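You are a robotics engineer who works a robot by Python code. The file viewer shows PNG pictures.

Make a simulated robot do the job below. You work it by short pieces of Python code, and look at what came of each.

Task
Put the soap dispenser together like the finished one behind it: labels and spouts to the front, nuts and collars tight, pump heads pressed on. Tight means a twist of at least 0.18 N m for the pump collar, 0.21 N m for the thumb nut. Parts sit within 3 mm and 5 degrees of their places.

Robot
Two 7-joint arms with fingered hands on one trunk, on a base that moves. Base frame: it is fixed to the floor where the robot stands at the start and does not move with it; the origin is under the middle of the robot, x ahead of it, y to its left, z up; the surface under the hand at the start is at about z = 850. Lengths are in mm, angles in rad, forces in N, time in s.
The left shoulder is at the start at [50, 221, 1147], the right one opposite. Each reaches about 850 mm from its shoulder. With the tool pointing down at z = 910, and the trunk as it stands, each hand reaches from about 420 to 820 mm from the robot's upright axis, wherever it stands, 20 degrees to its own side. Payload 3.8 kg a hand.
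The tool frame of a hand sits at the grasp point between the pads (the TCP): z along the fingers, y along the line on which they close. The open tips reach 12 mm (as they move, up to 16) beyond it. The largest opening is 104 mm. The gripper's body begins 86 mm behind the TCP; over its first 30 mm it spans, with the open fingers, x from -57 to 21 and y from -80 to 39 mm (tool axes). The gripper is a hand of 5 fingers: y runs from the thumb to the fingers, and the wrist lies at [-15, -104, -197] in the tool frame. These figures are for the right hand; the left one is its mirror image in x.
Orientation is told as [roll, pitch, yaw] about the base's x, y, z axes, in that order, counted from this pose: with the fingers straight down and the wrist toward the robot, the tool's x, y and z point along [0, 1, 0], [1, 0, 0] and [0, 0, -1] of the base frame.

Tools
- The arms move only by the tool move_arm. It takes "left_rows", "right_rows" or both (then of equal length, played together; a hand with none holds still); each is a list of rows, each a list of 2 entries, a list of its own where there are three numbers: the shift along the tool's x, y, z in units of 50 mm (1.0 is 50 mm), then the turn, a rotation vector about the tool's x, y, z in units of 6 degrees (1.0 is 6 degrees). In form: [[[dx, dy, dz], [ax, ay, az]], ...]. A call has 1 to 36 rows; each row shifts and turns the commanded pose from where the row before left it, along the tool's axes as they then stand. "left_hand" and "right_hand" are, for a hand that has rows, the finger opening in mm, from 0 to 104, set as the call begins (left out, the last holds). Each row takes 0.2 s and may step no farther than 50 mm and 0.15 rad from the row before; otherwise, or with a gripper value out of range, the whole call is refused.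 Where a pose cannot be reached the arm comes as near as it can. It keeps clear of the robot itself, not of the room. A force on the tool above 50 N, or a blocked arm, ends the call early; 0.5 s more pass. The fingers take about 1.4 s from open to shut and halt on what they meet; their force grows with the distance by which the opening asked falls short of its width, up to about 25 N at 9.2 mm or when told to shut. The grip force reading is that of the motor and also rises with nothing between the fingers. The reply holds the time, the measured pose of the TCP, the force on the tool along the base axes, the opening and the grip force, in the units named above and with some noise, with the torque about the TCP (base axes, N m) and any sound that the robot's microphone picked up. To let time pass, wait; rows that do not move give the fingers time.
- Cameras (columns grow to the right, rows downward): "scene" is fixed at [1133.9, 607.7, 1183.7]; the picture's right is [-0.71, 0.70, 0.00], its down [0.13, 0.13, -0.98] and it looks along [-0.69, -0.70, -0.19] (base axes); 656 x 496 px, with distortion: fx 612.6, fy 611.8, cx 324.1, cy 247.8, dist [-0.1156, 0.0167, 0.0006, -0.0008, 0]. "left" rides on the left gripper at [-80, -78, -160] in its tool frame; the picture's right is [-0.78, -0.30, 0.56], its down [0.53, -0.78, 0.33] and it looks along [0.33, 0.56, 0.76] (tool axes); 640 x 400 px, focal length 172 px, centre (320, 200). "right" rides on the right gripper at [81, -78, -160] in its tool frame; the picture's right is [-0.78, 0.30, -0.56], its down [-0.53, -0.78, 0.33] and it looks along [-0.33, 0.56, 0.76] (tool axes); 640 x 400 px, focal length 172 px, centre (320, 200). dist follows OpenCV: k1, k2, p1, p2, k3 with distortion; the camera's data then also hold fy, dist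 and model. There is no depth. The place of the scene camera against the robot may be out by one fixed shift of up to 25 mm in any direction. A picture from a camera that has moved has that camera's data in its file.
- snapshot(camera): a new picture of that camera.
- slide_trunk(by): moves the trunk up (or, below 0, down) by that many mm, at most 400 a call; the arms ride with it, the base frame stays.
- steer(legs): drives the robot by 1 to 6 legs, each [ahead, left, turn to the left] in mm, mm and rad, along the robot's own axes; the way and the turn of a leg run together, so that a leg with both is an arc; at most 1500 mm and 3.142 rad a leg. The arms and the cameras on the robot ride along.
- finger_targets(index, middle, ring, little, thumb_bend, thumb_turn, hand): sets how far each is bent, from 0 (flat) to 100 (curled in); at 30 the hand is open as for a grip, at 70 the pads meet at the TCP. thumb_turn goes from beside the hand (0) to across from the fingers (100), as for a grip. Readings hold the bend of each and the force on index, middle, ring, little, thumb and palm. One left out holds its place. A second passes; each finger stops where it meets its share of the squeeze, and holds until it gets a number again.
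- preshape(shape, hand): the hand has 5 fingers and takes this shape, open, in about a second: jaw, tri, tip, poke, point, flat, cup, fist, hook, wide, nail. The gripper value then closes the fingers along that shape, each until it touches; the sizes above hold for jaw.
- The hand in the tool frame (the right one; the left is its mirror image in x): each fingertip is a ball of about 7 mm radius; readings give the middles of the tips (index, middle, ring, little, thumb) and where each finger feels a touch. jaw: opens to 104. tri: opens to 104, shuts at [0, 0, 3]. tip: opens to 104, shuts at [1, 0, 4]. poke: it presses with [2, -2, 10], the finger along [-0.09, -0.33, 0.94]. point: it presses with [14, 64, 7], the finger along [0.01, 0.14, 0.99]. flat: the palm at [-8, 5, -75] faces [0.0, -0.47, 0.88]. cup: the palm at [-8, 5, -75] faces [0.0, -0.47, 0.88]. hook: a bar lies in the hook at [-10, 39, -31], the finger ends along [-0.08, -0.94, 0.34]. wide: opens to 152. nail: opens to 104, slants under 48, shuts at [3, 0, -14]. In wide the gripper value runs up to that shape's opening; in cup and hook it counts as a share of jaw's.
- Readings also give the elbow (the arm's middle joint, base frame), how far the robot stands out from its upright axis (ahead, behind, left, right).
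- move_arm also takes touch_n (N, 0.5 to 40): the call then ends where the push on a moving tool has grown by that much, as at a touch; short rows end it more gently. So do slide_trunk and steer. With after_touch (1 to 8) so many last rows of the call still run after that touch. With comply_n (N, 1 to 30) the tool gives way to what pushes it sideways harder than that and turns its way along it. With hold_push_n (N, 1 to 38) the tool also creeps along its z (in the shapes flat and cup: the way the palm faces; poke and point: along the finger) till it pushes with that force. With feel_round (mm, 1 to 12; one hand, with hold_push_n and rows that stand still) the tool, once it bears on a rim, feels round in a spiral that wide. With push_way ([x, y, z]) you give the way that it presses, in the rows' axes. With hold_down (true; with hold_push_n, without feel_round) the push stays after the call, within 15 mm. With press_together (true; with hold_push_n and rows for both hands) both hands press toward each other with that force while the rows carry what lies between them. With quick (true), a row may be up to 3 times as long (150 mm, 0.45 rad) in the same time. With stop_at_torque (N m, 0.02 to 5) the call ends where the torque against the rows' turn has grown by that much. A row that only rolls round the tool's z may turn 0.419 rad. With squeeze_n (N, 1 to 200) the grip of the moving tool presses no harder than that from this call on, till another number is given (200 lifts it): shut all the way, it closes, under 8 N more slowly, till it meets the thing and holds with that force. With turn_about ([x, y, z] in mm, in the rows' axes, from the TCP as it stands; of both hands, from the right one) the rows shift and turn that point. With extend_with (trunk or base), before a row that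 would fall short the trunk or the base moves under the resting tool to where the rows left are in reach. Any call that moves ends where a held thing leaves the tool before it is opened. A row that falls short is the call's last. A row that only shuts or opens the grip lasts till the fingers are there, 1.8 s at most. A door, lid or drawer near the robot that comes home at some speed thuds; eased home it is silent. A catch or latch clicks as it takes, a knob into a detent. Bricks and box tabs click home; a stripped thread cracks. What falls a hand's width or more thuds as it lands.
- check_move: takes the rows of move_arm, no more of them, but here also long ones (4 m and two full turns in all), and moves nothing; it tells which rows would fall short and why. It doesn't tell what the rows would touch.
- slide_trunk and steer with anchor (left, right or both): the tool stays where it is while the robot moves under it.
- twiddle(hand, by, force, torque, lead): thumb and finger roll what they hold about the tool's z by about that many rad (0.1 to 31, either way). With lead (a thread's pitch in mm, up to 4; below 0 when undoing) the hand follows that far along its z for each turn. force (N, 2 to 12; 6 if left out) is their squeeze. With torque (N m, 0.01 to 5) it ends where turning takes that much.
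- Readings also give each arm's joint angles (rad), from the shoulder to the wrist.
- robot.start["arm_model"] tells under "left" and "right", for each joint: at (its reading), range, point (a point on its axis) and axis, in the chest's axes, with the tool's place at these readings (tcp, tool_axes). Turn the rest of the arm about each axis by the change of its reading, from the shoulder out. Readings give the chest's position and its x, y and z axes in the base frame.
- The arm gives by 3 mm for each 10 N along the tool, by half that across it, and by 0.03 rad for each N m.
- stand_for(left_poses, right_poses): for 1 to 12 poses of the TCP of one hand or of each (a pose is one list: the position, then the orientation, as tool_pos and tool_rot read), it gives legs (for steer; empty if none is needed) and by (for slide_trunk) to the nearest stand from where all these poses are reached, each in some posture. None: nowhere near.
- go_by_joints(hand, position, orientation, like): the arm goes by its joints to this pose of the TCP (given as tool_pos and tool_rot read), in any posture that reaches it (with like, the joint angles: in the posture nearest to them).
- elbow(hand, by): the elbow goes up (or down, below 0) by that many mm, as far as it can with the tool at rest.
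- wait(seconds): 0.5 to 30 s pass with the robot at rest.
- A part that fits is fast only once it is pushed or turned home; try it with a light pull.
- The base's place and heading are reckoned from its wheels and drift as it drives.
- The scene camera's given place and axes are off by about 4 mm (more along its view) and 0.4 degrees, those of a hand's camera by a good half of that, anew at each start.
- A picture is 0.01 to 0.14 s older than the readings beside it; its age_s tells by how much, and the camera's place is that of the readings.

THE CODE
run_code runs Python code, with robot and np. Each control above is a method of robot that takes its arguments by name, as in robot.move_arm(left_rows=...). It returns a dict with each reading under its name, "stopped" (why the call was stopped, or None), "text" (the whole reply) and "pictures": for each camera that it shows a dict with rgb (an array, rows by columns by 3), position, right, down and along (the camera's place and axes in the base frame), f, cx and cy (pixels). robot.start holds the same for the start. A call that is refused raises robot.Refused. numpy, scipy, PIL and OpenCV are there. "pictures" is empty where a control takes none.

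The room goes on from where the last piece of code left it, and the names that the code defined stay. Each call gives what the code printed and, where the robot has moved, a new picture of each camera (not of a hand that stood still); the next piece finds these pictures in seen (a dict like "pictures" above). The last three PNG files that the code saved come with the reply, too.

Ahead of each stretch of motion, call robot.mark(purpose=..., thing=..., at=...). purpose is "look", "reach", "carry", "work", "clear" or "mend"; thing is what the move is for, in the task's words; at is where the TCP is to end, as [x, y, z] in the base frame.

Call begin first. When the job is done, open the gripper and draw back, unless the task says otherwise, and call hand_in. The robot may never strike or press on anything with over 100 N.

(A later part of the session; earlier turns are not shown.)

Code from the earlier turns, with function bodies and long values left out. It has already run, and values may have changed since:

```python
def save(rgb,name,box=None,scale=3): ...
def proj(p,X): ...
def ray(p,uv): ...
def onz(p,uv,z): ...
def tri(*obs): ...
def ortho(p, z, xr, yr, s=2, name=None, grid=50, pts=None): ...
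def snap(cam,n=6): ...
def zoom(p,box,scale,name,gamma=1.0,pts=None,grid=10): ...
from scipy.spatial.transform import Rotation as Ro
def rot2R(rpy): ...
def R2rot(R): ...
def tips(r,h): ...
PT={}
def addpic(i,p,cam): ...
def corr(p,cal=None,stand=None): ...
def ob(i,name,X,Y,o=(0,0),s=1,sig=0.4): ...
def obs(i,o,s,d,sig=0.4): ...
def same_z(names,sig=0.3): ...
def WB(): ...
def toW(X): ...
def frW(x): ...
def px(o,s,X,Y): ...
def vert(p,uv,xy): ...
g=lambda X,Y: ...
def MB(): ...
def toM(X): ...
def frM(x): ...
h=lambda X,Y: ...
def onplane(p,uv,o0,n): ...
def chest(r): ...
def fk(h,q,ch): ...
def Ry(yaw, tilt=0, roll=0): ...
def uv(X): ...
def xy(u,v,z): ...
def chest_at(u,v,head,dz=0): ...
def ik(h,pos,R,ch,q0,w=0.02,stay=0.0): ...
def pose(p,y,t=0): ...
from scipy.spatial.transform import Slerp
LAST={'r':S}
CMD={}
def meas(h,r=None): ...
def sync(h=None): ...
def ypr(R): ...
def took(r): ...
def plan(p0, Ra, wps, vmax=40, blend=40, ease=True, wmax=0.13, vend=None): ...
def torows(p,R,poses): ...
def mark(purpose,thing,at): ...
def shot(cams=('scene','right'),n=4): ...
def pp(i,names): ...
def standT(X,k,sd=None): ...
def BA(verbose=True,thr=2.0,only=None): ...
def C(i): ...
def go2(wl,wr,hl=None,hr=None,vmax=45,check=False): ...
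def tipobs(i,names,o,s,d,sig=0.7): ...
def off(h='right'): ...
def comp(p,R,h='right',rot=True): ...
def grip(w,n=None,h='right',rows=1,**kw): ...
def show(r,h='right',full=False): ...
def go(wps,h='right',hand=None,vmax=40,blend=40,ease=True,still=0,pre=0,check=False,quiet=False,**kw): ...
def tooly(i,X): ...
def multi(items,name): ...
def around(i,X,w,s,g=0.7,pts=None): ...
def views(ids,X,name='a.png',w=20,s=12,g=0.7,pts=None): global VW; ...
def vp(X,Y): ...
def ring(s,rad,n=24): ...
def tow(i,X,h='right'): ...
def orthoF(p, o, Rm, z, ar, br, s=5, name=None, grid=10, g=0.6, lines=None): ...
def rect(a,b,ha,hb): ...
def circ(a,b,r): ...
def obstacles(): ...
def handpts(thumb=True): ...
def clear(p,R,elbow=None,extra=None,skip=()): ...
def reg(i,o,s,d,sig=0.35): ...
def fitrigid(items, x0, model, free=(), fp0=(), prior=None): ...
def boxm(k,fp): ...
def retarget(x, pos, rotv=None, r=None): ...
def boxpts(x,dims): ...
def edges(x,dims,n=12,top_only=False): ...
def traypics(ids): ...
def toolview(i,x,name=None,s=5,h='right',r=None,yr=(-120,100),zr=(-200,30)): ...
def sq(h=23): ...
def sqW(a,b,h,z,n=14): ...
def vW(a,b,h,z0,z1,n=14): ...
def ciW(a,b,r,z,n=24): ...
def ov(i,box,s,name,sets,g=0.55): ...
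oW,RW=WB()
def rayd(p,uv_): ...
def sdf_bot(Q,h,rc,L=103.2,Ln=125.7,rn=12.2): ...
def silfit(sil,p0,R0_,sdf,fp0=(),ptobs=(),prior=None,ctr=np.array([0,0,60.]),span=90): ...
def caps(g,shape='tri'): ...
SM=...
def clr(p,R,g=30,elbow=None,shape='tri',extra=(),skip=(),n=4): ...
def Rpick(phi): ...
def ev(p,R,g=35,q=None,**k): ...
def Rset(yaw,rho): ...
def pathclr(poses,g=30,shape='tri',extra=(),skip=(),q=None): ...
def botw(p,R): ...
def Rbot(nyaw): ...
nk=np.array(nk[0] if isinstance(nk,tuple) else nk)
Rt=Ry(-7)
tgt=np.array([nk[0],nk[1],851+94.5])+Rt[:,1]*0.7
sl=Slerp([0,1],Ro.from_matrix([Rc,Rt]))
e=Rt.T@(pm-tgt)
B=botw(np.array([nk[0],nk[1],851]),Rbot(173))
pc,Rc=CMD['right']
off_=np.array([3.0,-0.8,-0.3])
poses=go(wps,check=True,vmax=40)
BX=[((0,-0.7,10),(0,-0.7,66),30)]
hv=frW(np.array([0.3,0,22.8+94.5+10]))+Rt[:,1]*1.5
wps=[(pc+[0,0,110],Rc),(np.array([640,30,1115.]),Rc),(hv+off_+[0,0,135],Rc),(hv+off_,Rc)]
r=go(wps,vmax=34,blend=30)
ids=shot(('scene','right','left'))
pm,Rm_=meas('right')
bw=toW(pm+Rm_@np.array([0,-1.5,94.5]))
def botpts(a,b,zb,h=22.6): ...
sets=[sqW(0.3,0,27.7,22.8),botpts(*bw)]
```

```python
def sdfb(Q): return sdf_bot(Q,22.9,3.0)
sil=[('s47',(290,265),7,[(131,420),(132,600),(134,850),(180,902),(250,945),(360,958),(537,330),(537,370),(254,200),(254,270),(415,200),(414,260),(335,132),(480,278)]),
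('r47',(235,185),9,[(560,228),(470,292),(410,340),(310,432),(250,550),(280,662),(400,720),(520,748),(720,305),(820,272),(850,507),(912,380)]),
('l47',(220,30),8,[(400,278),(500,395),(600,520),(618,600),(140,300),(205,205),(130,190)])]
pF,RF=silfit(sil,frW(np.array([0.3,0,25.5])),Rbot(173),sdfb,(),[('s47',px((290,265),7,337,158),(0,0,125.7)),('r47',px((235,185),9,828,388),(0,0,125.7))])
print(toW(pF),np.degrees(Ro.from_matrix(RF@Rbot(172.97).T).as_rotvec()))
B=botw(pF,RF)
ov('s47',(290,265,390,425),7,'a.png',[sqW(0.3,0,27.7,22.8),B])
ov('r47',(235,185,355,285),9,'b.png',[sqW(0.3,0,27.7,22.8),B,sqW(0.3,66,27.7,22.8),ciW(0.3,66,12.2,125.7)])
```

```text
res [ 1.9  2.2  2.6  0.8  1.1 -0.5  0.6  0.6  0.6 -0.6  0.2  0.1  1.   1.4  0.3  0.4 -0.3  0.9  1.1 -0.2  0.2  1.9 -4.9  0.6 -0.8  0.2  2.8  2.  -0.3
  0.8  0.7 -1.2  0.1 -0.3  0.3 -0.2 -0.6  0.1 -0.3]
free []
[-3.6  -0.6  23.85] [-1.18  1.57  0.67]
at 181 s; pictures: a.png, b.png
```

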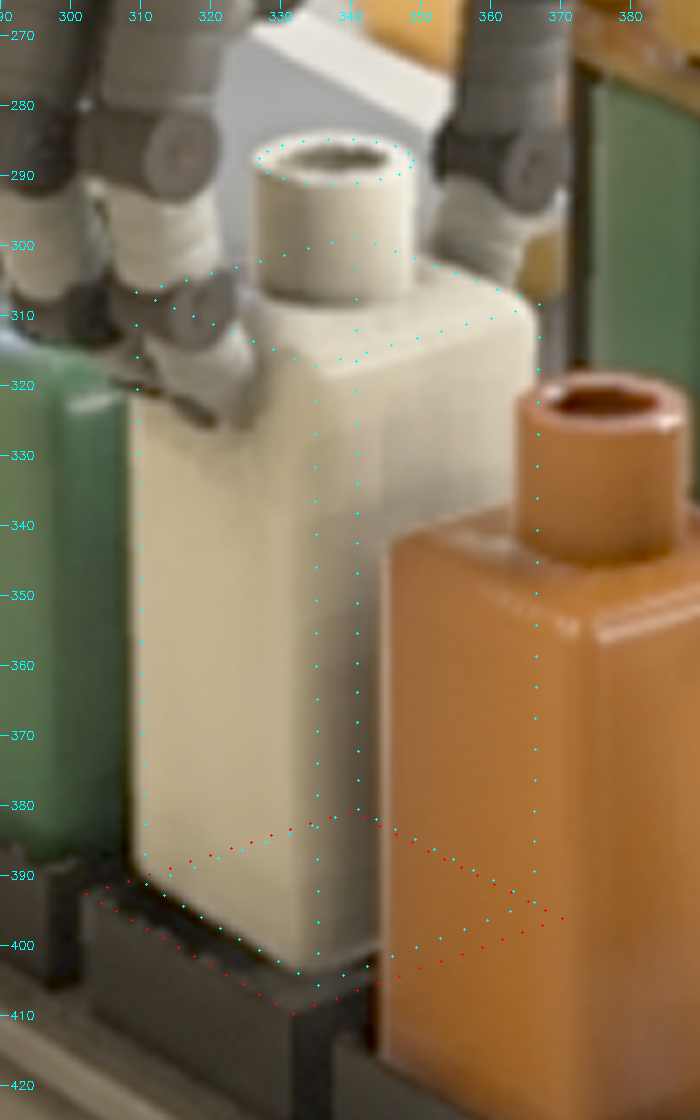

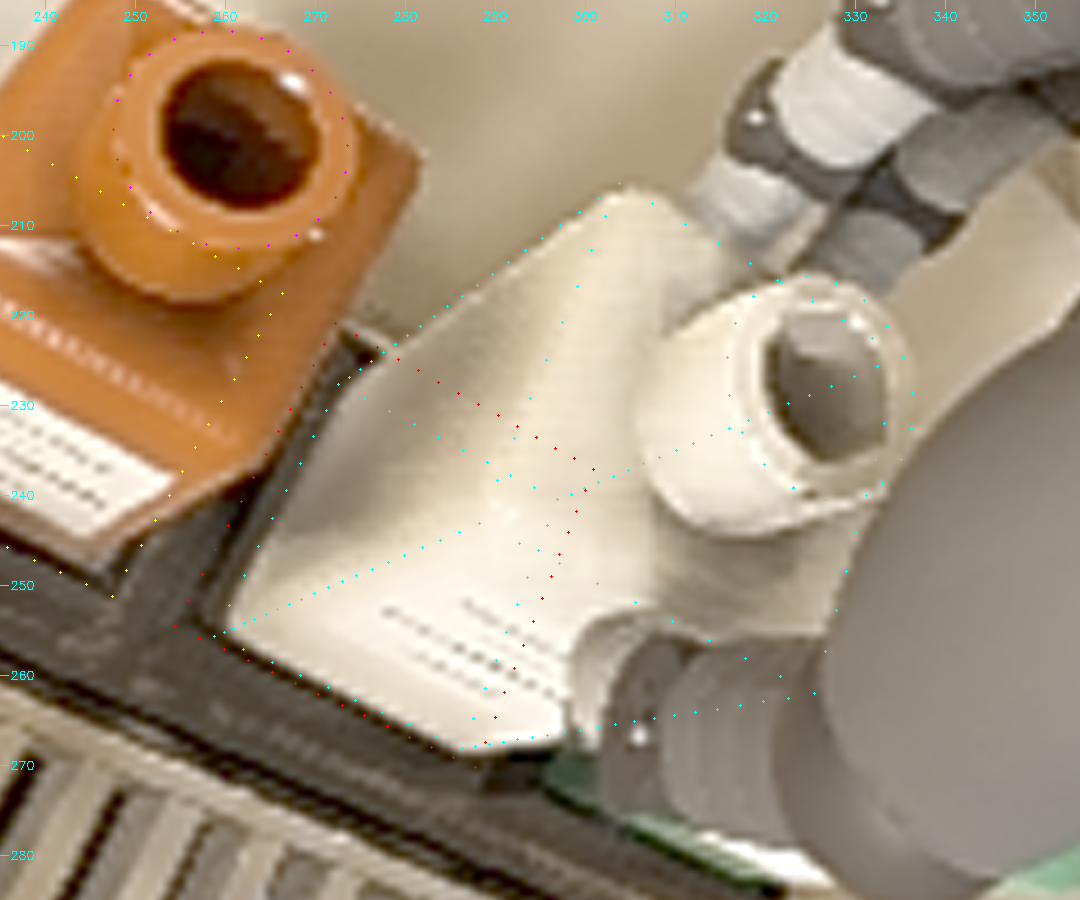

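```python
pc,Rc=CMD['right']; pm0,Rm0=meas('right')
d=RW@np.array([2.0,1.1,0])
r=go([(pc+d+[0,0,0.3],Rc)],vmax=3)
pm,Rm_=meas('right'); e=RW.T@(pm+Rm_[:,2]*100-pm0-Rm0[:,2]*100); print(e)
if abs(e[0]-1.9)<0.9 and abs(e[1]-1.6)<0.9:
    pc,Rc=CMD['right']
    r=go([(pc+[0,0,-29],Rc)],vmax=3.5,ease=False,touch_n=2.5)
ids=shot(('scene','right','left'));print(ids)
sets=[sqW(0.3,0,27.7,22.8),botpts(0.3,0,0)]
ov(ids[0],(290,265,390,425),7,'a.png',sets)
ov(ids[1],(235,185,355,285),9,'b.png',sets)
```

```text
t=182.1 right pos [690.3 158.1 984.1] yaw/tilt/roll [-6.99  0.34  0.11] F [-0.6, -0.1, -1.0] T [0.05, -0.03, -0.01] open 40.6 grip 15.9 ff [7.4, 7.4, 0.1, 0.0, 14.8, 0.0] elbow [349.1, -75.2, 1175.9] stopped=None
    cmd-meas [2.4 0.2 2. ] [-0.16 -0.33 -0.01] rows 3
[ 2.07  0.38 -0.5 ]
pics ['s48', 'r48', 'l48']
['s48', 'r48', 'l48']
at 182 s; pictures: scene, a.png, b.png
```

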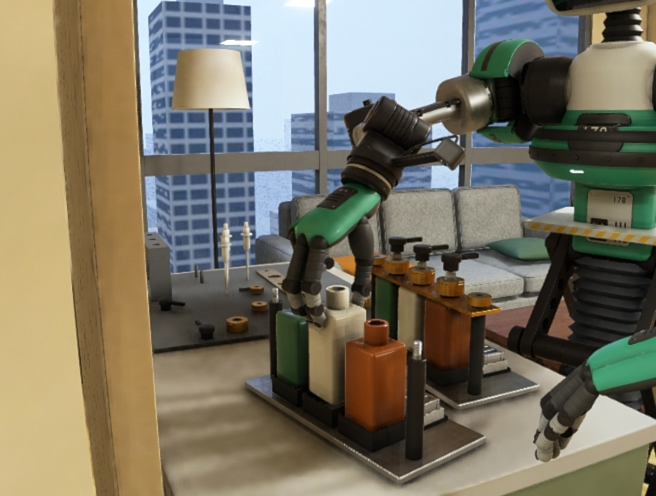

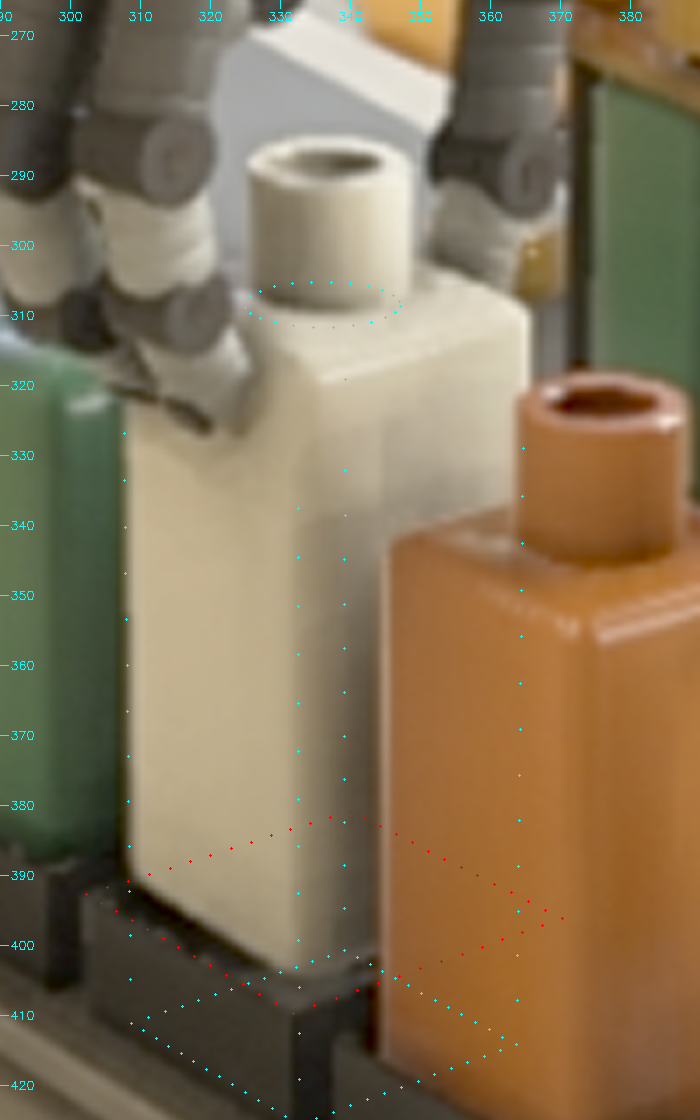

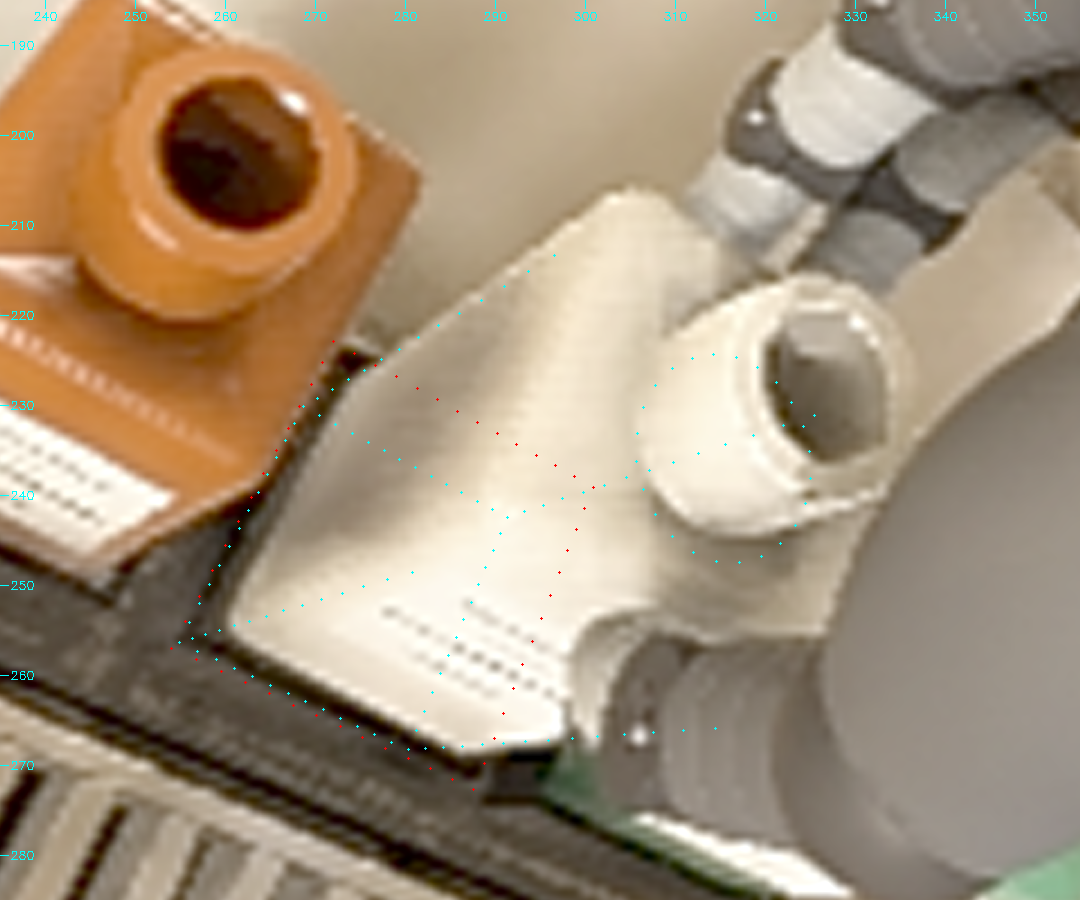

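```python
pc,Rc=CMD['right']
d=RW@np.array([0.2,0.4,0])
r=go([(pc+d+[0,0,-1],Rc),(pc+d+[0,0,-29],Rc)],vmax=3.5,blend=0.3,ease=False,touch_n=2.5)
ids=shot(('scene','right','left'));print(ids)
sets=[sqW(0.3,0,27.7,22.8),botpts(0.3,0,0)]
ov(ids[0],(270,265,390,425),7,'a.png',sets)
```

```text
t=184.5 right pos [689.2 159.7 963.1] yaw/tilt/roll [-6.88  0.11  0.11] F [1.5, -0.6, 0.3] T [-0.01, -0.06, -0.04] open 40.4 grip 16.2 ff [7.6, 7.8, 0.0, 0.1, 14.6, 0.0] elbow [350.1, -74.8, 1167.5] stopped=stopped in row 9 (right hand): the force on the tool changed by as much as was asked; the commanded pose now lies on the row's line, as far along as the tool got
    cmd-meas [ 3.7 -1.   0. ] [-0.13 -0.1  -0.12] rows 9
pics ['s49', 'r49', 'l49']
['s49', 'r49', 'l49']
at 184 s; pictures: scene, right, a.png
```

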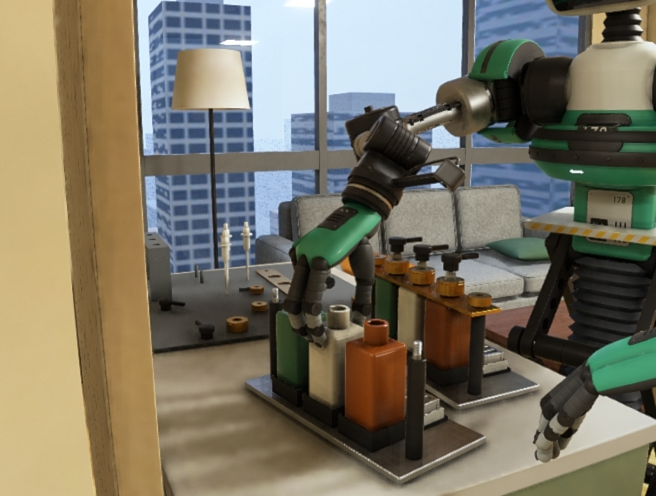

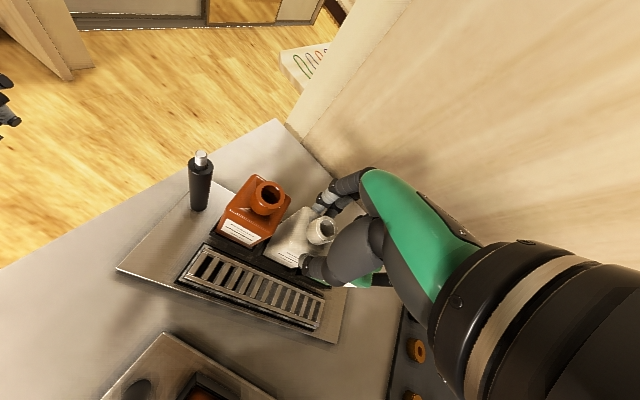

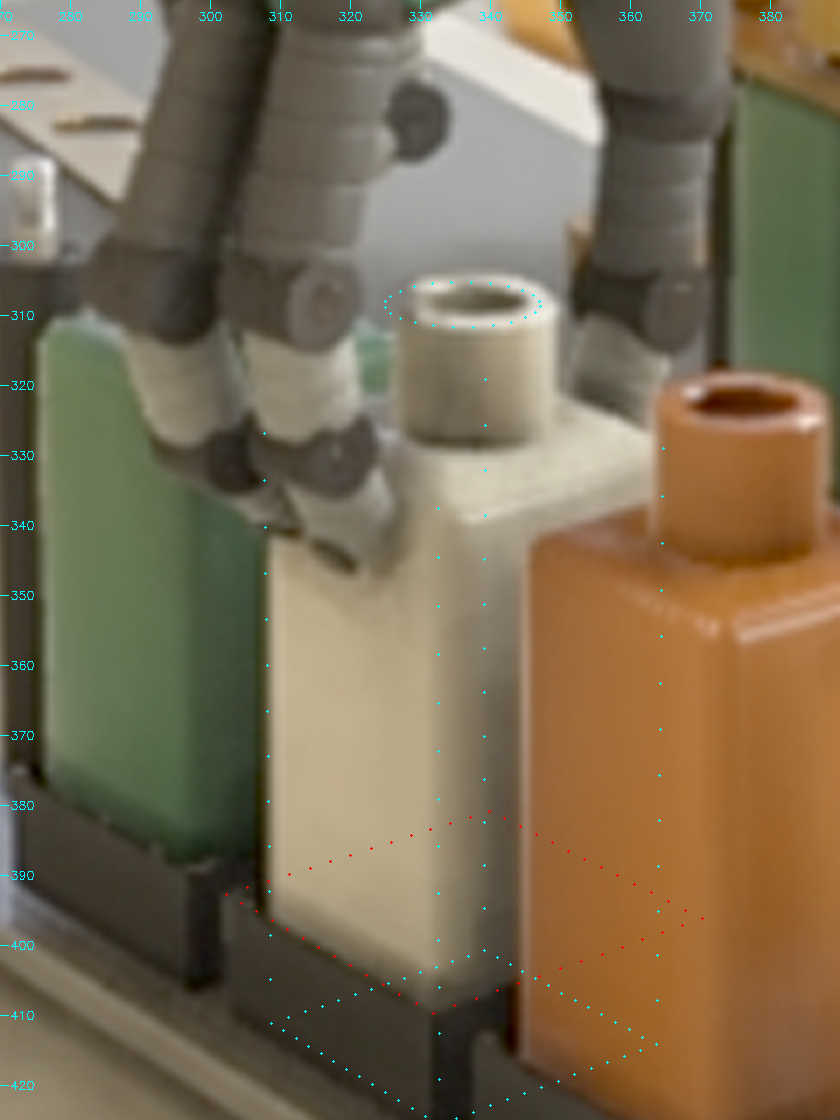

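```python
c_=frW(np.array([0.3,0,0]));SM['cream']=(c_[0],c_[1],31,963);SM['creamN']=(c_[0],c_[1],13,986)
zoom(C('r43'),(175,270,305,375),8,'a.png',gamma=0.8)
zoom(C('s49'),(355,230,500,320),8,'b.png',gamma=0.7)
zoom(C('r38'),(290,250,380,380),8,'c.png',gamma=0.8)
for k in['pl_c1','pl_c2','pl_c3','pl_c4','pl_h1','pl_h2','pl_n1','pl_n2','pl_n3']: print(k,uv(PT[k]),PT[k][2])
```

```text
pl_c1 [465.67 -44.24 862.94] 862.9434852322039
pl_c2 [421.33 -43.58 862.99] 862.9860206567968
pl_c3 [ 462.66 -324.48  862.89] 862.8920935281508
pl_c4 [ 418.74 -323.28  862.94] 862.9365783592378
pl_h1 [443.26 -58.87 863.  ] 863.0037243318347
pl_h2 [ 440.62 -308.79  863.06] 863.0552257149058
pl_n1 [ 442.42 -117.95  862.99] 862.9941179465404
pl_n2 [ 441.78 -183.17  863.15] 863.1526245310421
pl_n3 [ 440.95 -249.69  863.1 ] 863.0950910518676
at 184 s; pictures: a.png, b.png, c.png
```

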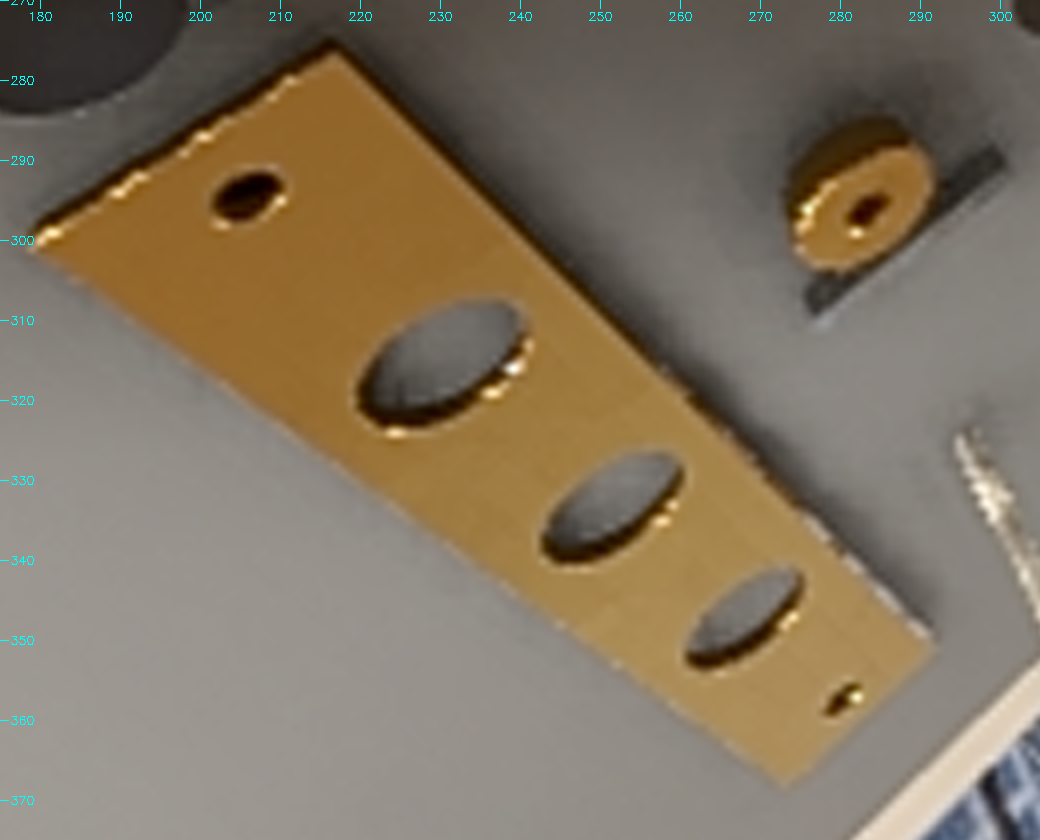

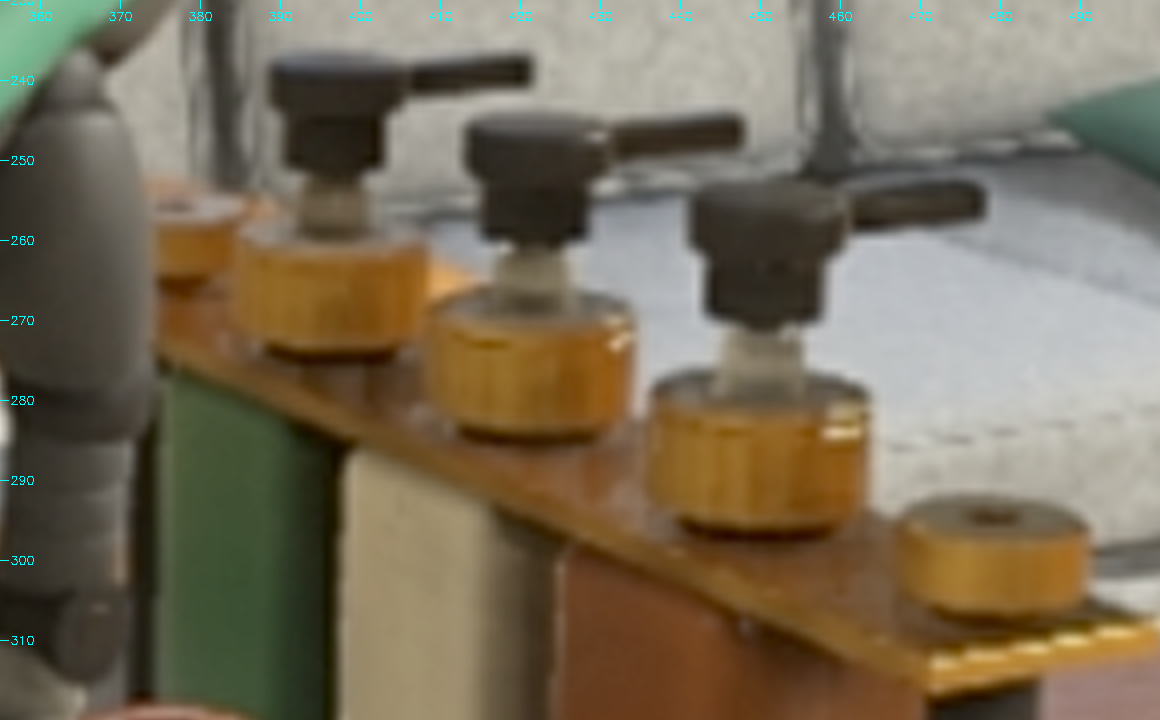

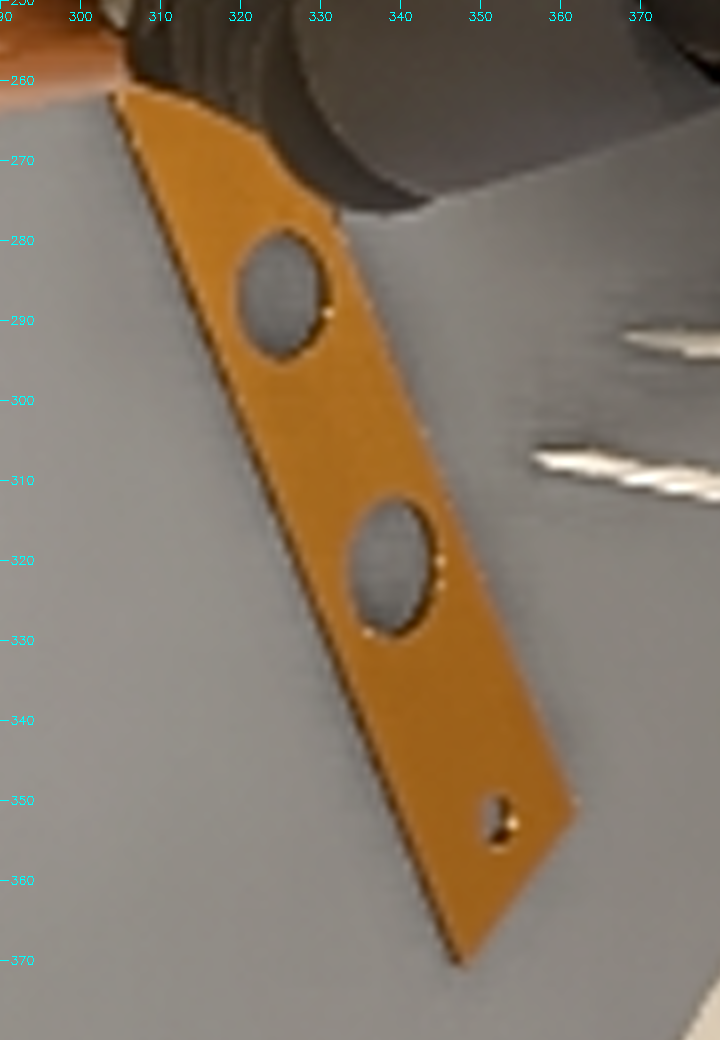

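```python
pc,Rc=CMD['right']
mark('clear','cream bottle',pc+[0,0,55])
r=go([(pc+[-1,0,55],Rc)],hand=58,pre=2,vmax=28)
pl=np.array([346.7,-329.6,858.7])
mark('reach','top plate',pl)
r=took(robot.preshape(shape='nail',hand='right')); show(LAST['r'],'right',True)
Rt=Ry(-21.6)
wps=[(np.array([620,20,1060.]),Ry(-10)),(np.array([400,-230,1020.]),Rt),(pl+[-8,5,80],Rt),(pl+[2,-1,30],Rt)]
poses=go(wps,check=True,vmax=45); pathclr(poses,32)
ids=shot(('scene','right'));print(ids)
zoom(C(ids[0]),(270,230,400,400),6,'a.png',gamma=0.7)
```

```text
t=186.9 right pos [ 689.   160.  1016.7] yaw/tilt/roll [-6.99  0.23  0.11] F [-0.1, 0.7, -0.5] T [0.02, -0.01, -0.01] open 57.5 grip 0.0 ff [0.1, 0.1, 0.0, 0.0, 0.0, 0.1] elbow [352.9, -74.8, 1186.5] stopped=None
    cmd-meas [ 2.9 -1.3  1.4] [-0.14 -0.21 -0.01] rows 6
t=187.8 right pos [ 689.1  160.1 1016.3] yaw/tilt/roll [-6.99  0.34  0.11] F [0.4, 0.3, 0.1] T [0.03, -0.04, 0.0] open 92.0 grip 0.1 ff [0.0, 0.0, 0.1, 0.0, 0.0, 0.0] elbow [352.9, -74.8, 1186.5] stopped=None
    tips [[0.6, 58.1, 1.8], [-8.0, -4.2, -45.1], [-25.4, -7.4, -55.4], [-36.4, -8.0, -62.1], [1.2, -58.9, 2.5]] q [1.356, 0.386, -1.285, 1.321, 0.742, -1.339, 1.038] chest [40.4, 227.7, 1252.8]
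18 every row is in reach
margin 0.2 [('pump3', 17), ('mat', 18), ('nutB', 25), ('creamN', 30), ('greenN', 35), ('cream', 48), ('pump1', 51)]
pics ['s50', 'r50']
['s50', 'r50']
at 188 s; pictures: scene, right, a.png
```

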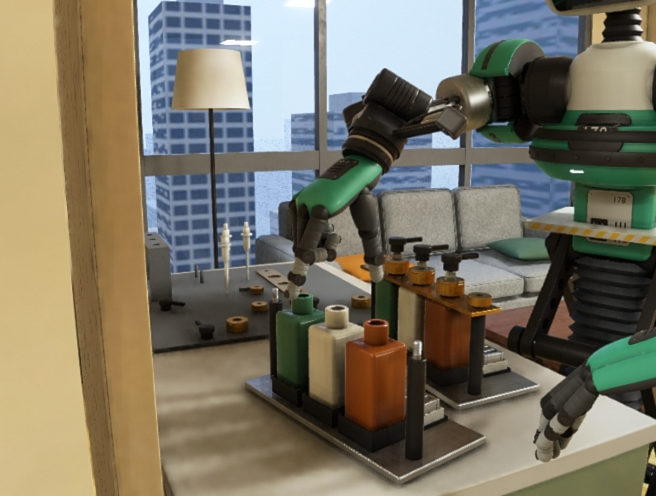

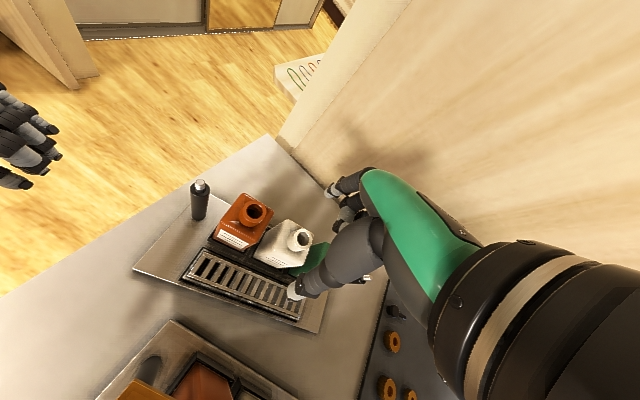

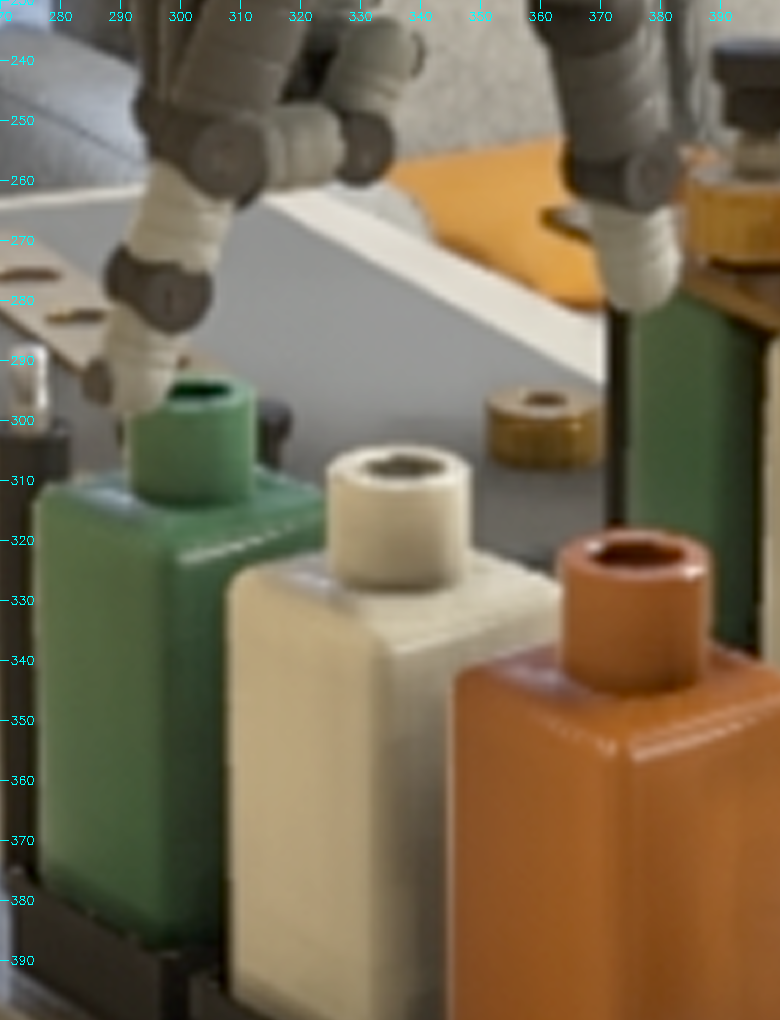

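```python
wps=[(np.array([620,20,1060.]),Ry(-10)),(np.array([390,-225,1020.]),Rt),(pl+[-10,8,90],Rt),(pl+[-1,1,32],Rt)]
r=go(wps,hand=50,vmax=45); show(r,'right',True)
ids=shot(('scene','right'));print(ids)
PL=np.array([PT[k] for k in['pl_c1','pl_c2','pl_c3','pl_c4','pl_h1','pl_h2','pl_n1','pl_n2','pl_n3']])
T=tips(r,'right')
ov(ids[1],(200,130,400,330),5,'a.png',[PL,T[[0,4]]],g=0.8)
ov(ids[0],(240,220,330,310),11,'b.png',[PL,T[[0,4]]],g=0.7)
```

```text
t=192.0 right pos [ 342.6 -329.   888.5] yaw/tilt/roll [-21.6   -0.06   0.  ] F [0.2, 0.3, -0.3] T [-0.03, 0.0, -0.03] open 50.3 grip 0.1 ff [0.1, 0.1, 0.1, 0.1, 0.1, 0.1] elbow [-15.7, -269.2, 1293.4] stopped=None
    cmd-meas [3.1 0.4 2.2] [0.02 0.05 0.  ] rows 18
t=192.0 right pos [ 342.6 -329.   888.5] yaw/tilt/roll [-21.6   -0.06   0.  ] F [0.2, 0.3, -0.3] T [-0.03, 0.0, -0.03] open 50.3 grip 0.1 ff [0.1, 0.1, 0.1, 0.1, 0.1, 0.1] elbow [-15.7, -269.2, 1293.4] stopped=None
    tips [[-0.4, 32.4, -12.0], [-8.5, -3.8, -47.3], [-25.4, -7.4, -55.4], [-36.3, -8.3, -61.9], [-0.4, -33.4, -13.0]] q [1.122, 2.028, -1.768, 2.0, 0.841, -0.344, 0.915] chest [40.4, 227.5, 1252.3]
pics ['s51', 'r51']
['s51', 'r51']
at 192 s; pictures: scene, right, a.png, b.png
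```

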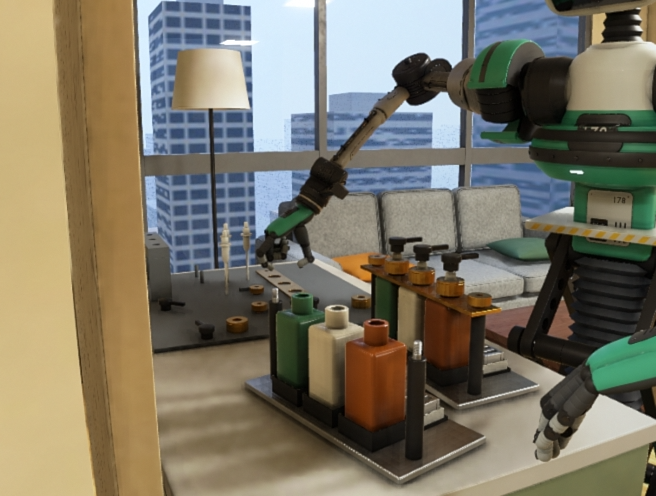

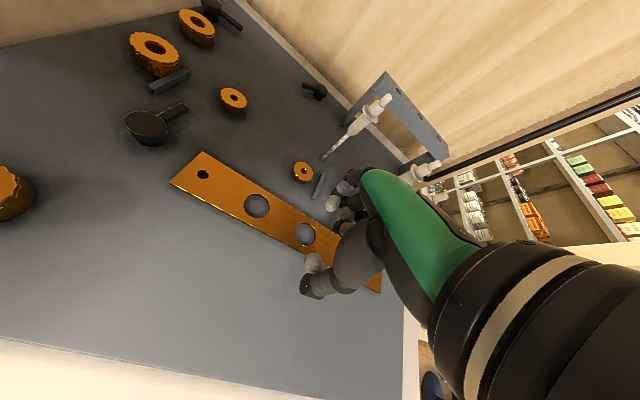

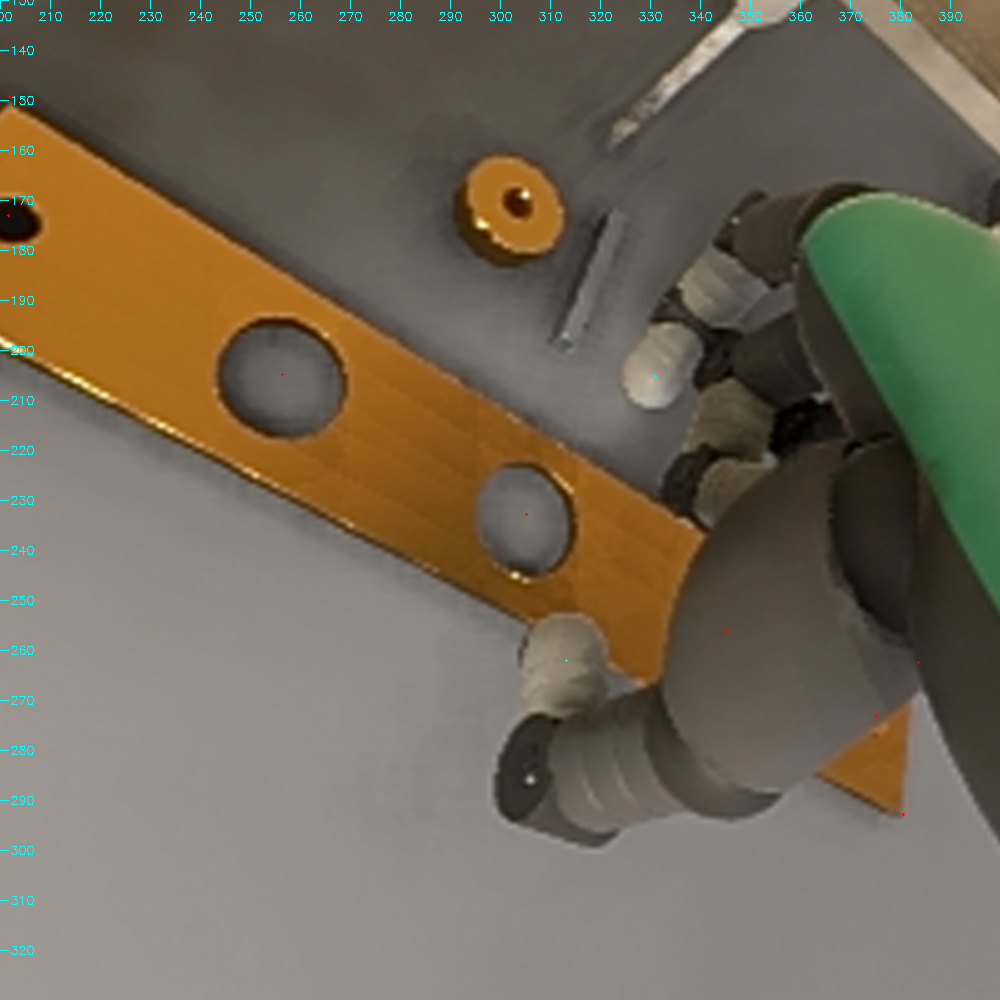

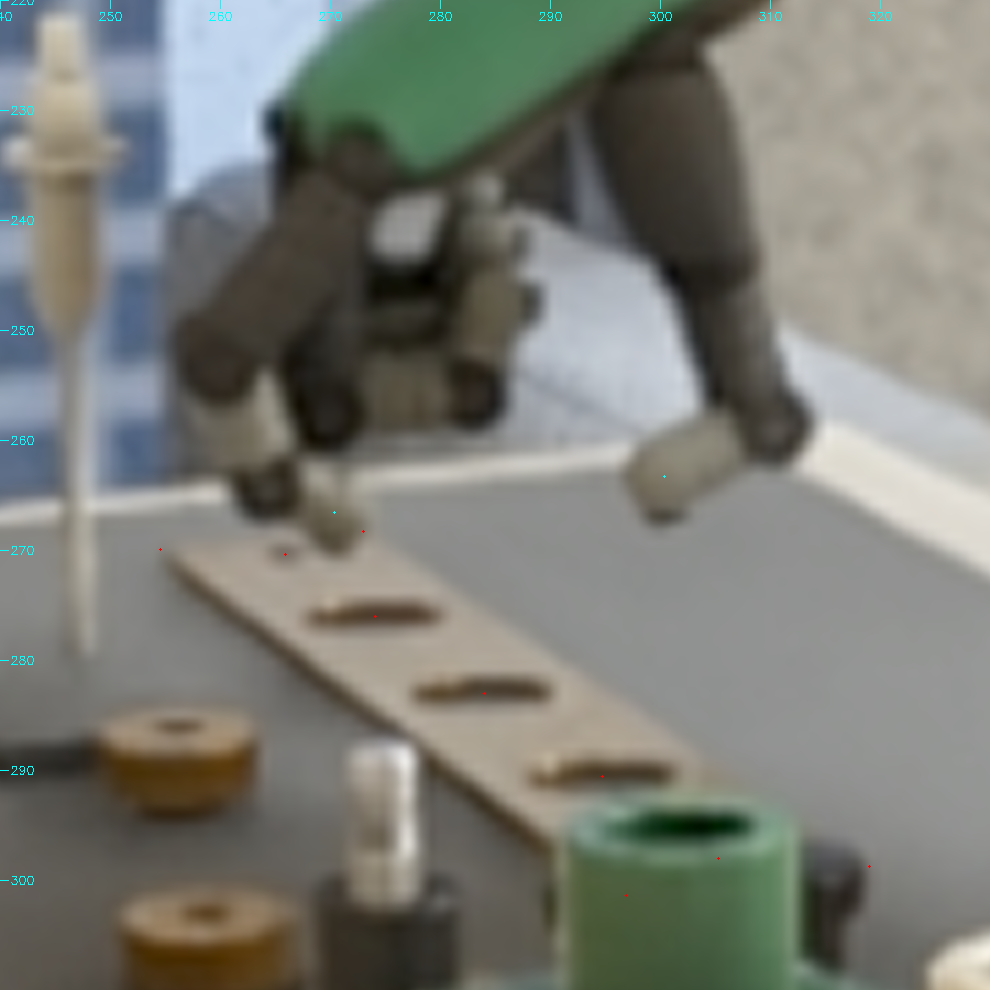

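```python
zoom(C('r51'),(160,140,340,275),6,'a.png',gamma=0.8)
zoom(C('r51'),(285,185,395,305),9,'b.png',gamma=0.8)
```

```text
at 192 s; pictures: a.png, b.png
```

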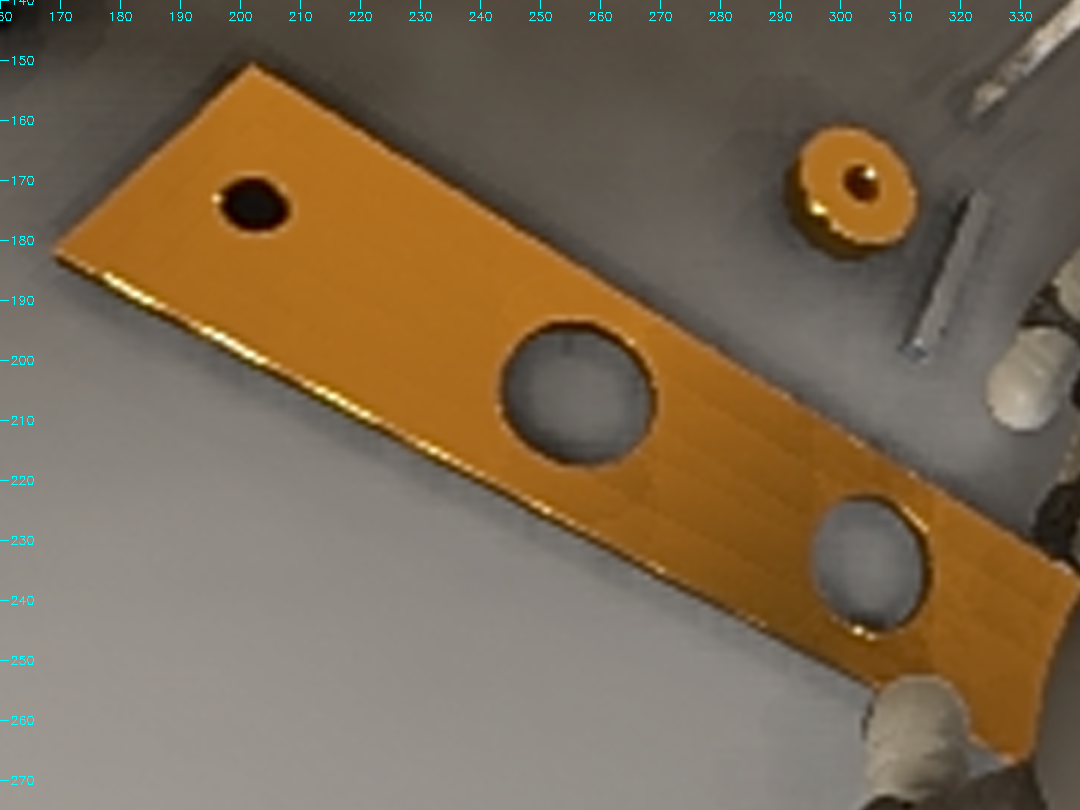

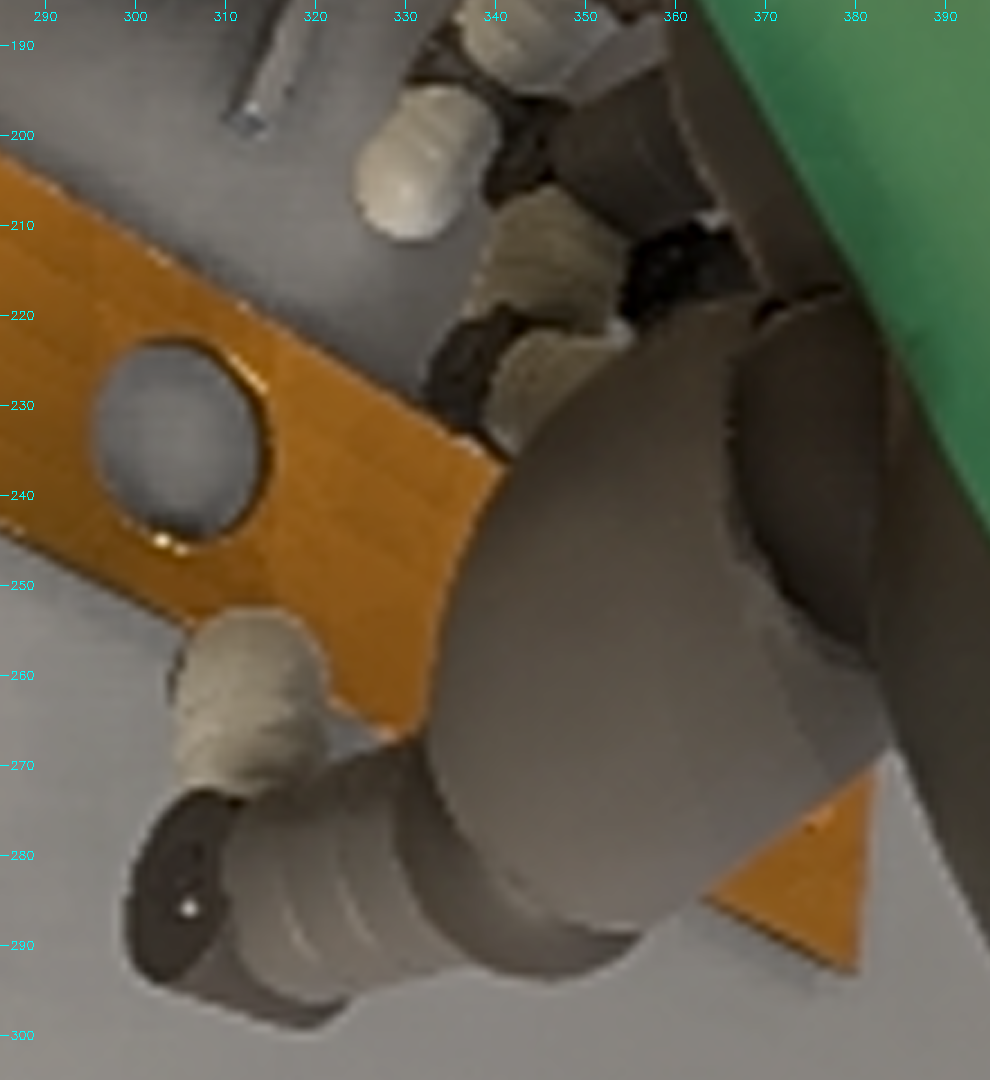

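```python
pm,Rm_=meas('right')
def tf(X): return (Rm_.T@(np.array(X)-pm)).round(1)
for nme,o_,s_,P_ in [('c1',(160,140),6,(252,61)),('c2',(160,140),6,(52,252)),('h1',(160,140),6,(254,205)),('n1',(160,140),6,(579,393)),('n2',(160,140),6,(870,564)),('c4',(285,185),9,(857,971)),('eB',(285,185),9,(300,333)),('eF',(285,185),9,(150,600))]:
    X=onz(C('r51'),px(o_,s_,*P_),863); print(nme,X.round(1),tf(X))
print('nutB',onz(C('r51'),px((160,140),6,859,183),873))
```

```text
c1 [ 418.  -208.5  863. ] [139.8  25.8  25.5]
c2 [ 376.7 -192.9  863. ] [139.1 -18.4  25.5]
h1 [ 391.7 -214.5  863. ] [124.6   3.5  25.5]
n1 [ 370.1 -268.7  863. ] [66.2  3.3 25.5]
n2 [ 345.5 -329.   863. ] [ 1.   2.7 25.5]
c4 [ 275.2 -451.1  863. ] [-138.3  -17.7   25.5]
eB [ 363.2 -348.4  863. ] [-10.5  26.3  25.5]
eF [ 324.8 -325.1  863. ] [ -2.9 -18.   25.5]
nutB [ 426.37 -318.99  873.  ]
at 192 s; pictures: none, as the robot has not moved
```

```python
tgt=pm+Rm_@np.array([1.2,4.1,0]); tgt[2]=863
pc,Rc=CMD['right']; off_=pc-pm
r=go([(tgt+off_*[1,1,0.5]+[0,0,8],Rc),(tgt+off_*[1,1,0.5],Rc)],vmax=10,blend=5)
p1,R1=meas('right'); e=R1.T@(p1-tgt); print(e)
if abs(e[1])<2.0 and abs(e[0])<1.5:
    pc,Rc=CMD['right']
    r=go([(pc-R1@np.array([e[0],e[1],0])*0.7+[0,0,-13],Rc)],vmax=2.5,ease=False,touch_n=3)
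    p1,R1=meas('right'); print(R1.T@(p1-tgt)); show(r,'right',True)
ids=shot(('scene','right'));print(ids)
zoom(C(ids[1]),(260,170,400,310),7,'a.png',gamma=0.8)
zoom(C(ids[0]),(240,235,330,310),11,'b.png',gamma=0.7)
```

```text
t=193.3 right pos [ 347.2 -328.1  863.7] yaw/tilt/roll [-21.6   -0.06   0.  ] F [-0.5, 0.8, 0.6] T [0.01, -0.01, -0.04] open 50.3 grip 0.1 ff [0.1, 0.1, 0.1, 0.0, 0.0, 0.0] elbow [-2.0, -275.3, 1278.6] stopped=None
    cmd-meas [ 2.8 -0.9  0.4] [0.02 0.05 0.  ] rows 5
[ 1.33 -0.15 -0.7 ]
t=195.2 right pos [ 347.  -328.7  854.3] yaw/tilt/roll [-21.72  -0.06  -0.06] F [0.3, -0.4, 0.3] T [0.0, -0.01, -0.03] open 50.2 grip 0.0 ff [0.7, 0.1, 0.0, 0.1, 0.2, 0.0] elbow [2.3, -273.9, 1272.7] stopped=stopped in row 6 (right hand): the force on the tool changed by as much as was asked; the commanded pose now lies on the row's line, as far along as the tool got
    cmd-meas [ 2.8 -1.   0. ] [0.07 0.03 0.12] rows 6
[ 0.71 -0.13  8.7 ]
t=195.2 right pos [ 347.  -328.7  854.3] yaw/tilt/roll [-21.72  -0.06  -0.06] F [0.3, -0.4, 0.3] T [0.0, -0.01, -0.03] open 50.2 grip 0.0 ff [0.7, 0.1, 0.0, 0.1, 0.2, 0.0] elbow [2.3, -273.9, 1272.7] stopped=stopped in row 6 (right hand): the force on the tool changed by as much as was asked; the commanded pose now lies on the row's line, as far along as the tool got
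    {'right_touch': [[3.9, 30.5, -3.7], None, None, None, None]}
    tips [[1.4, 32.1, -11.9], [-8.5, -3.8, -47.3], [-25.4, -7.4, -55.4], [-36.3, -8.3, -61.9], [-0.4, -33.4, -13.0]] q [1.222, 1.944, -1.92, 1.923, 0.665, -0.321, 1.061] chest [40.4, 227.6, 1252.3]
pics ['s52', 'r52']
['s52', 'r52']
at 195 s; pictures: scene, right, a.png, b.png
```

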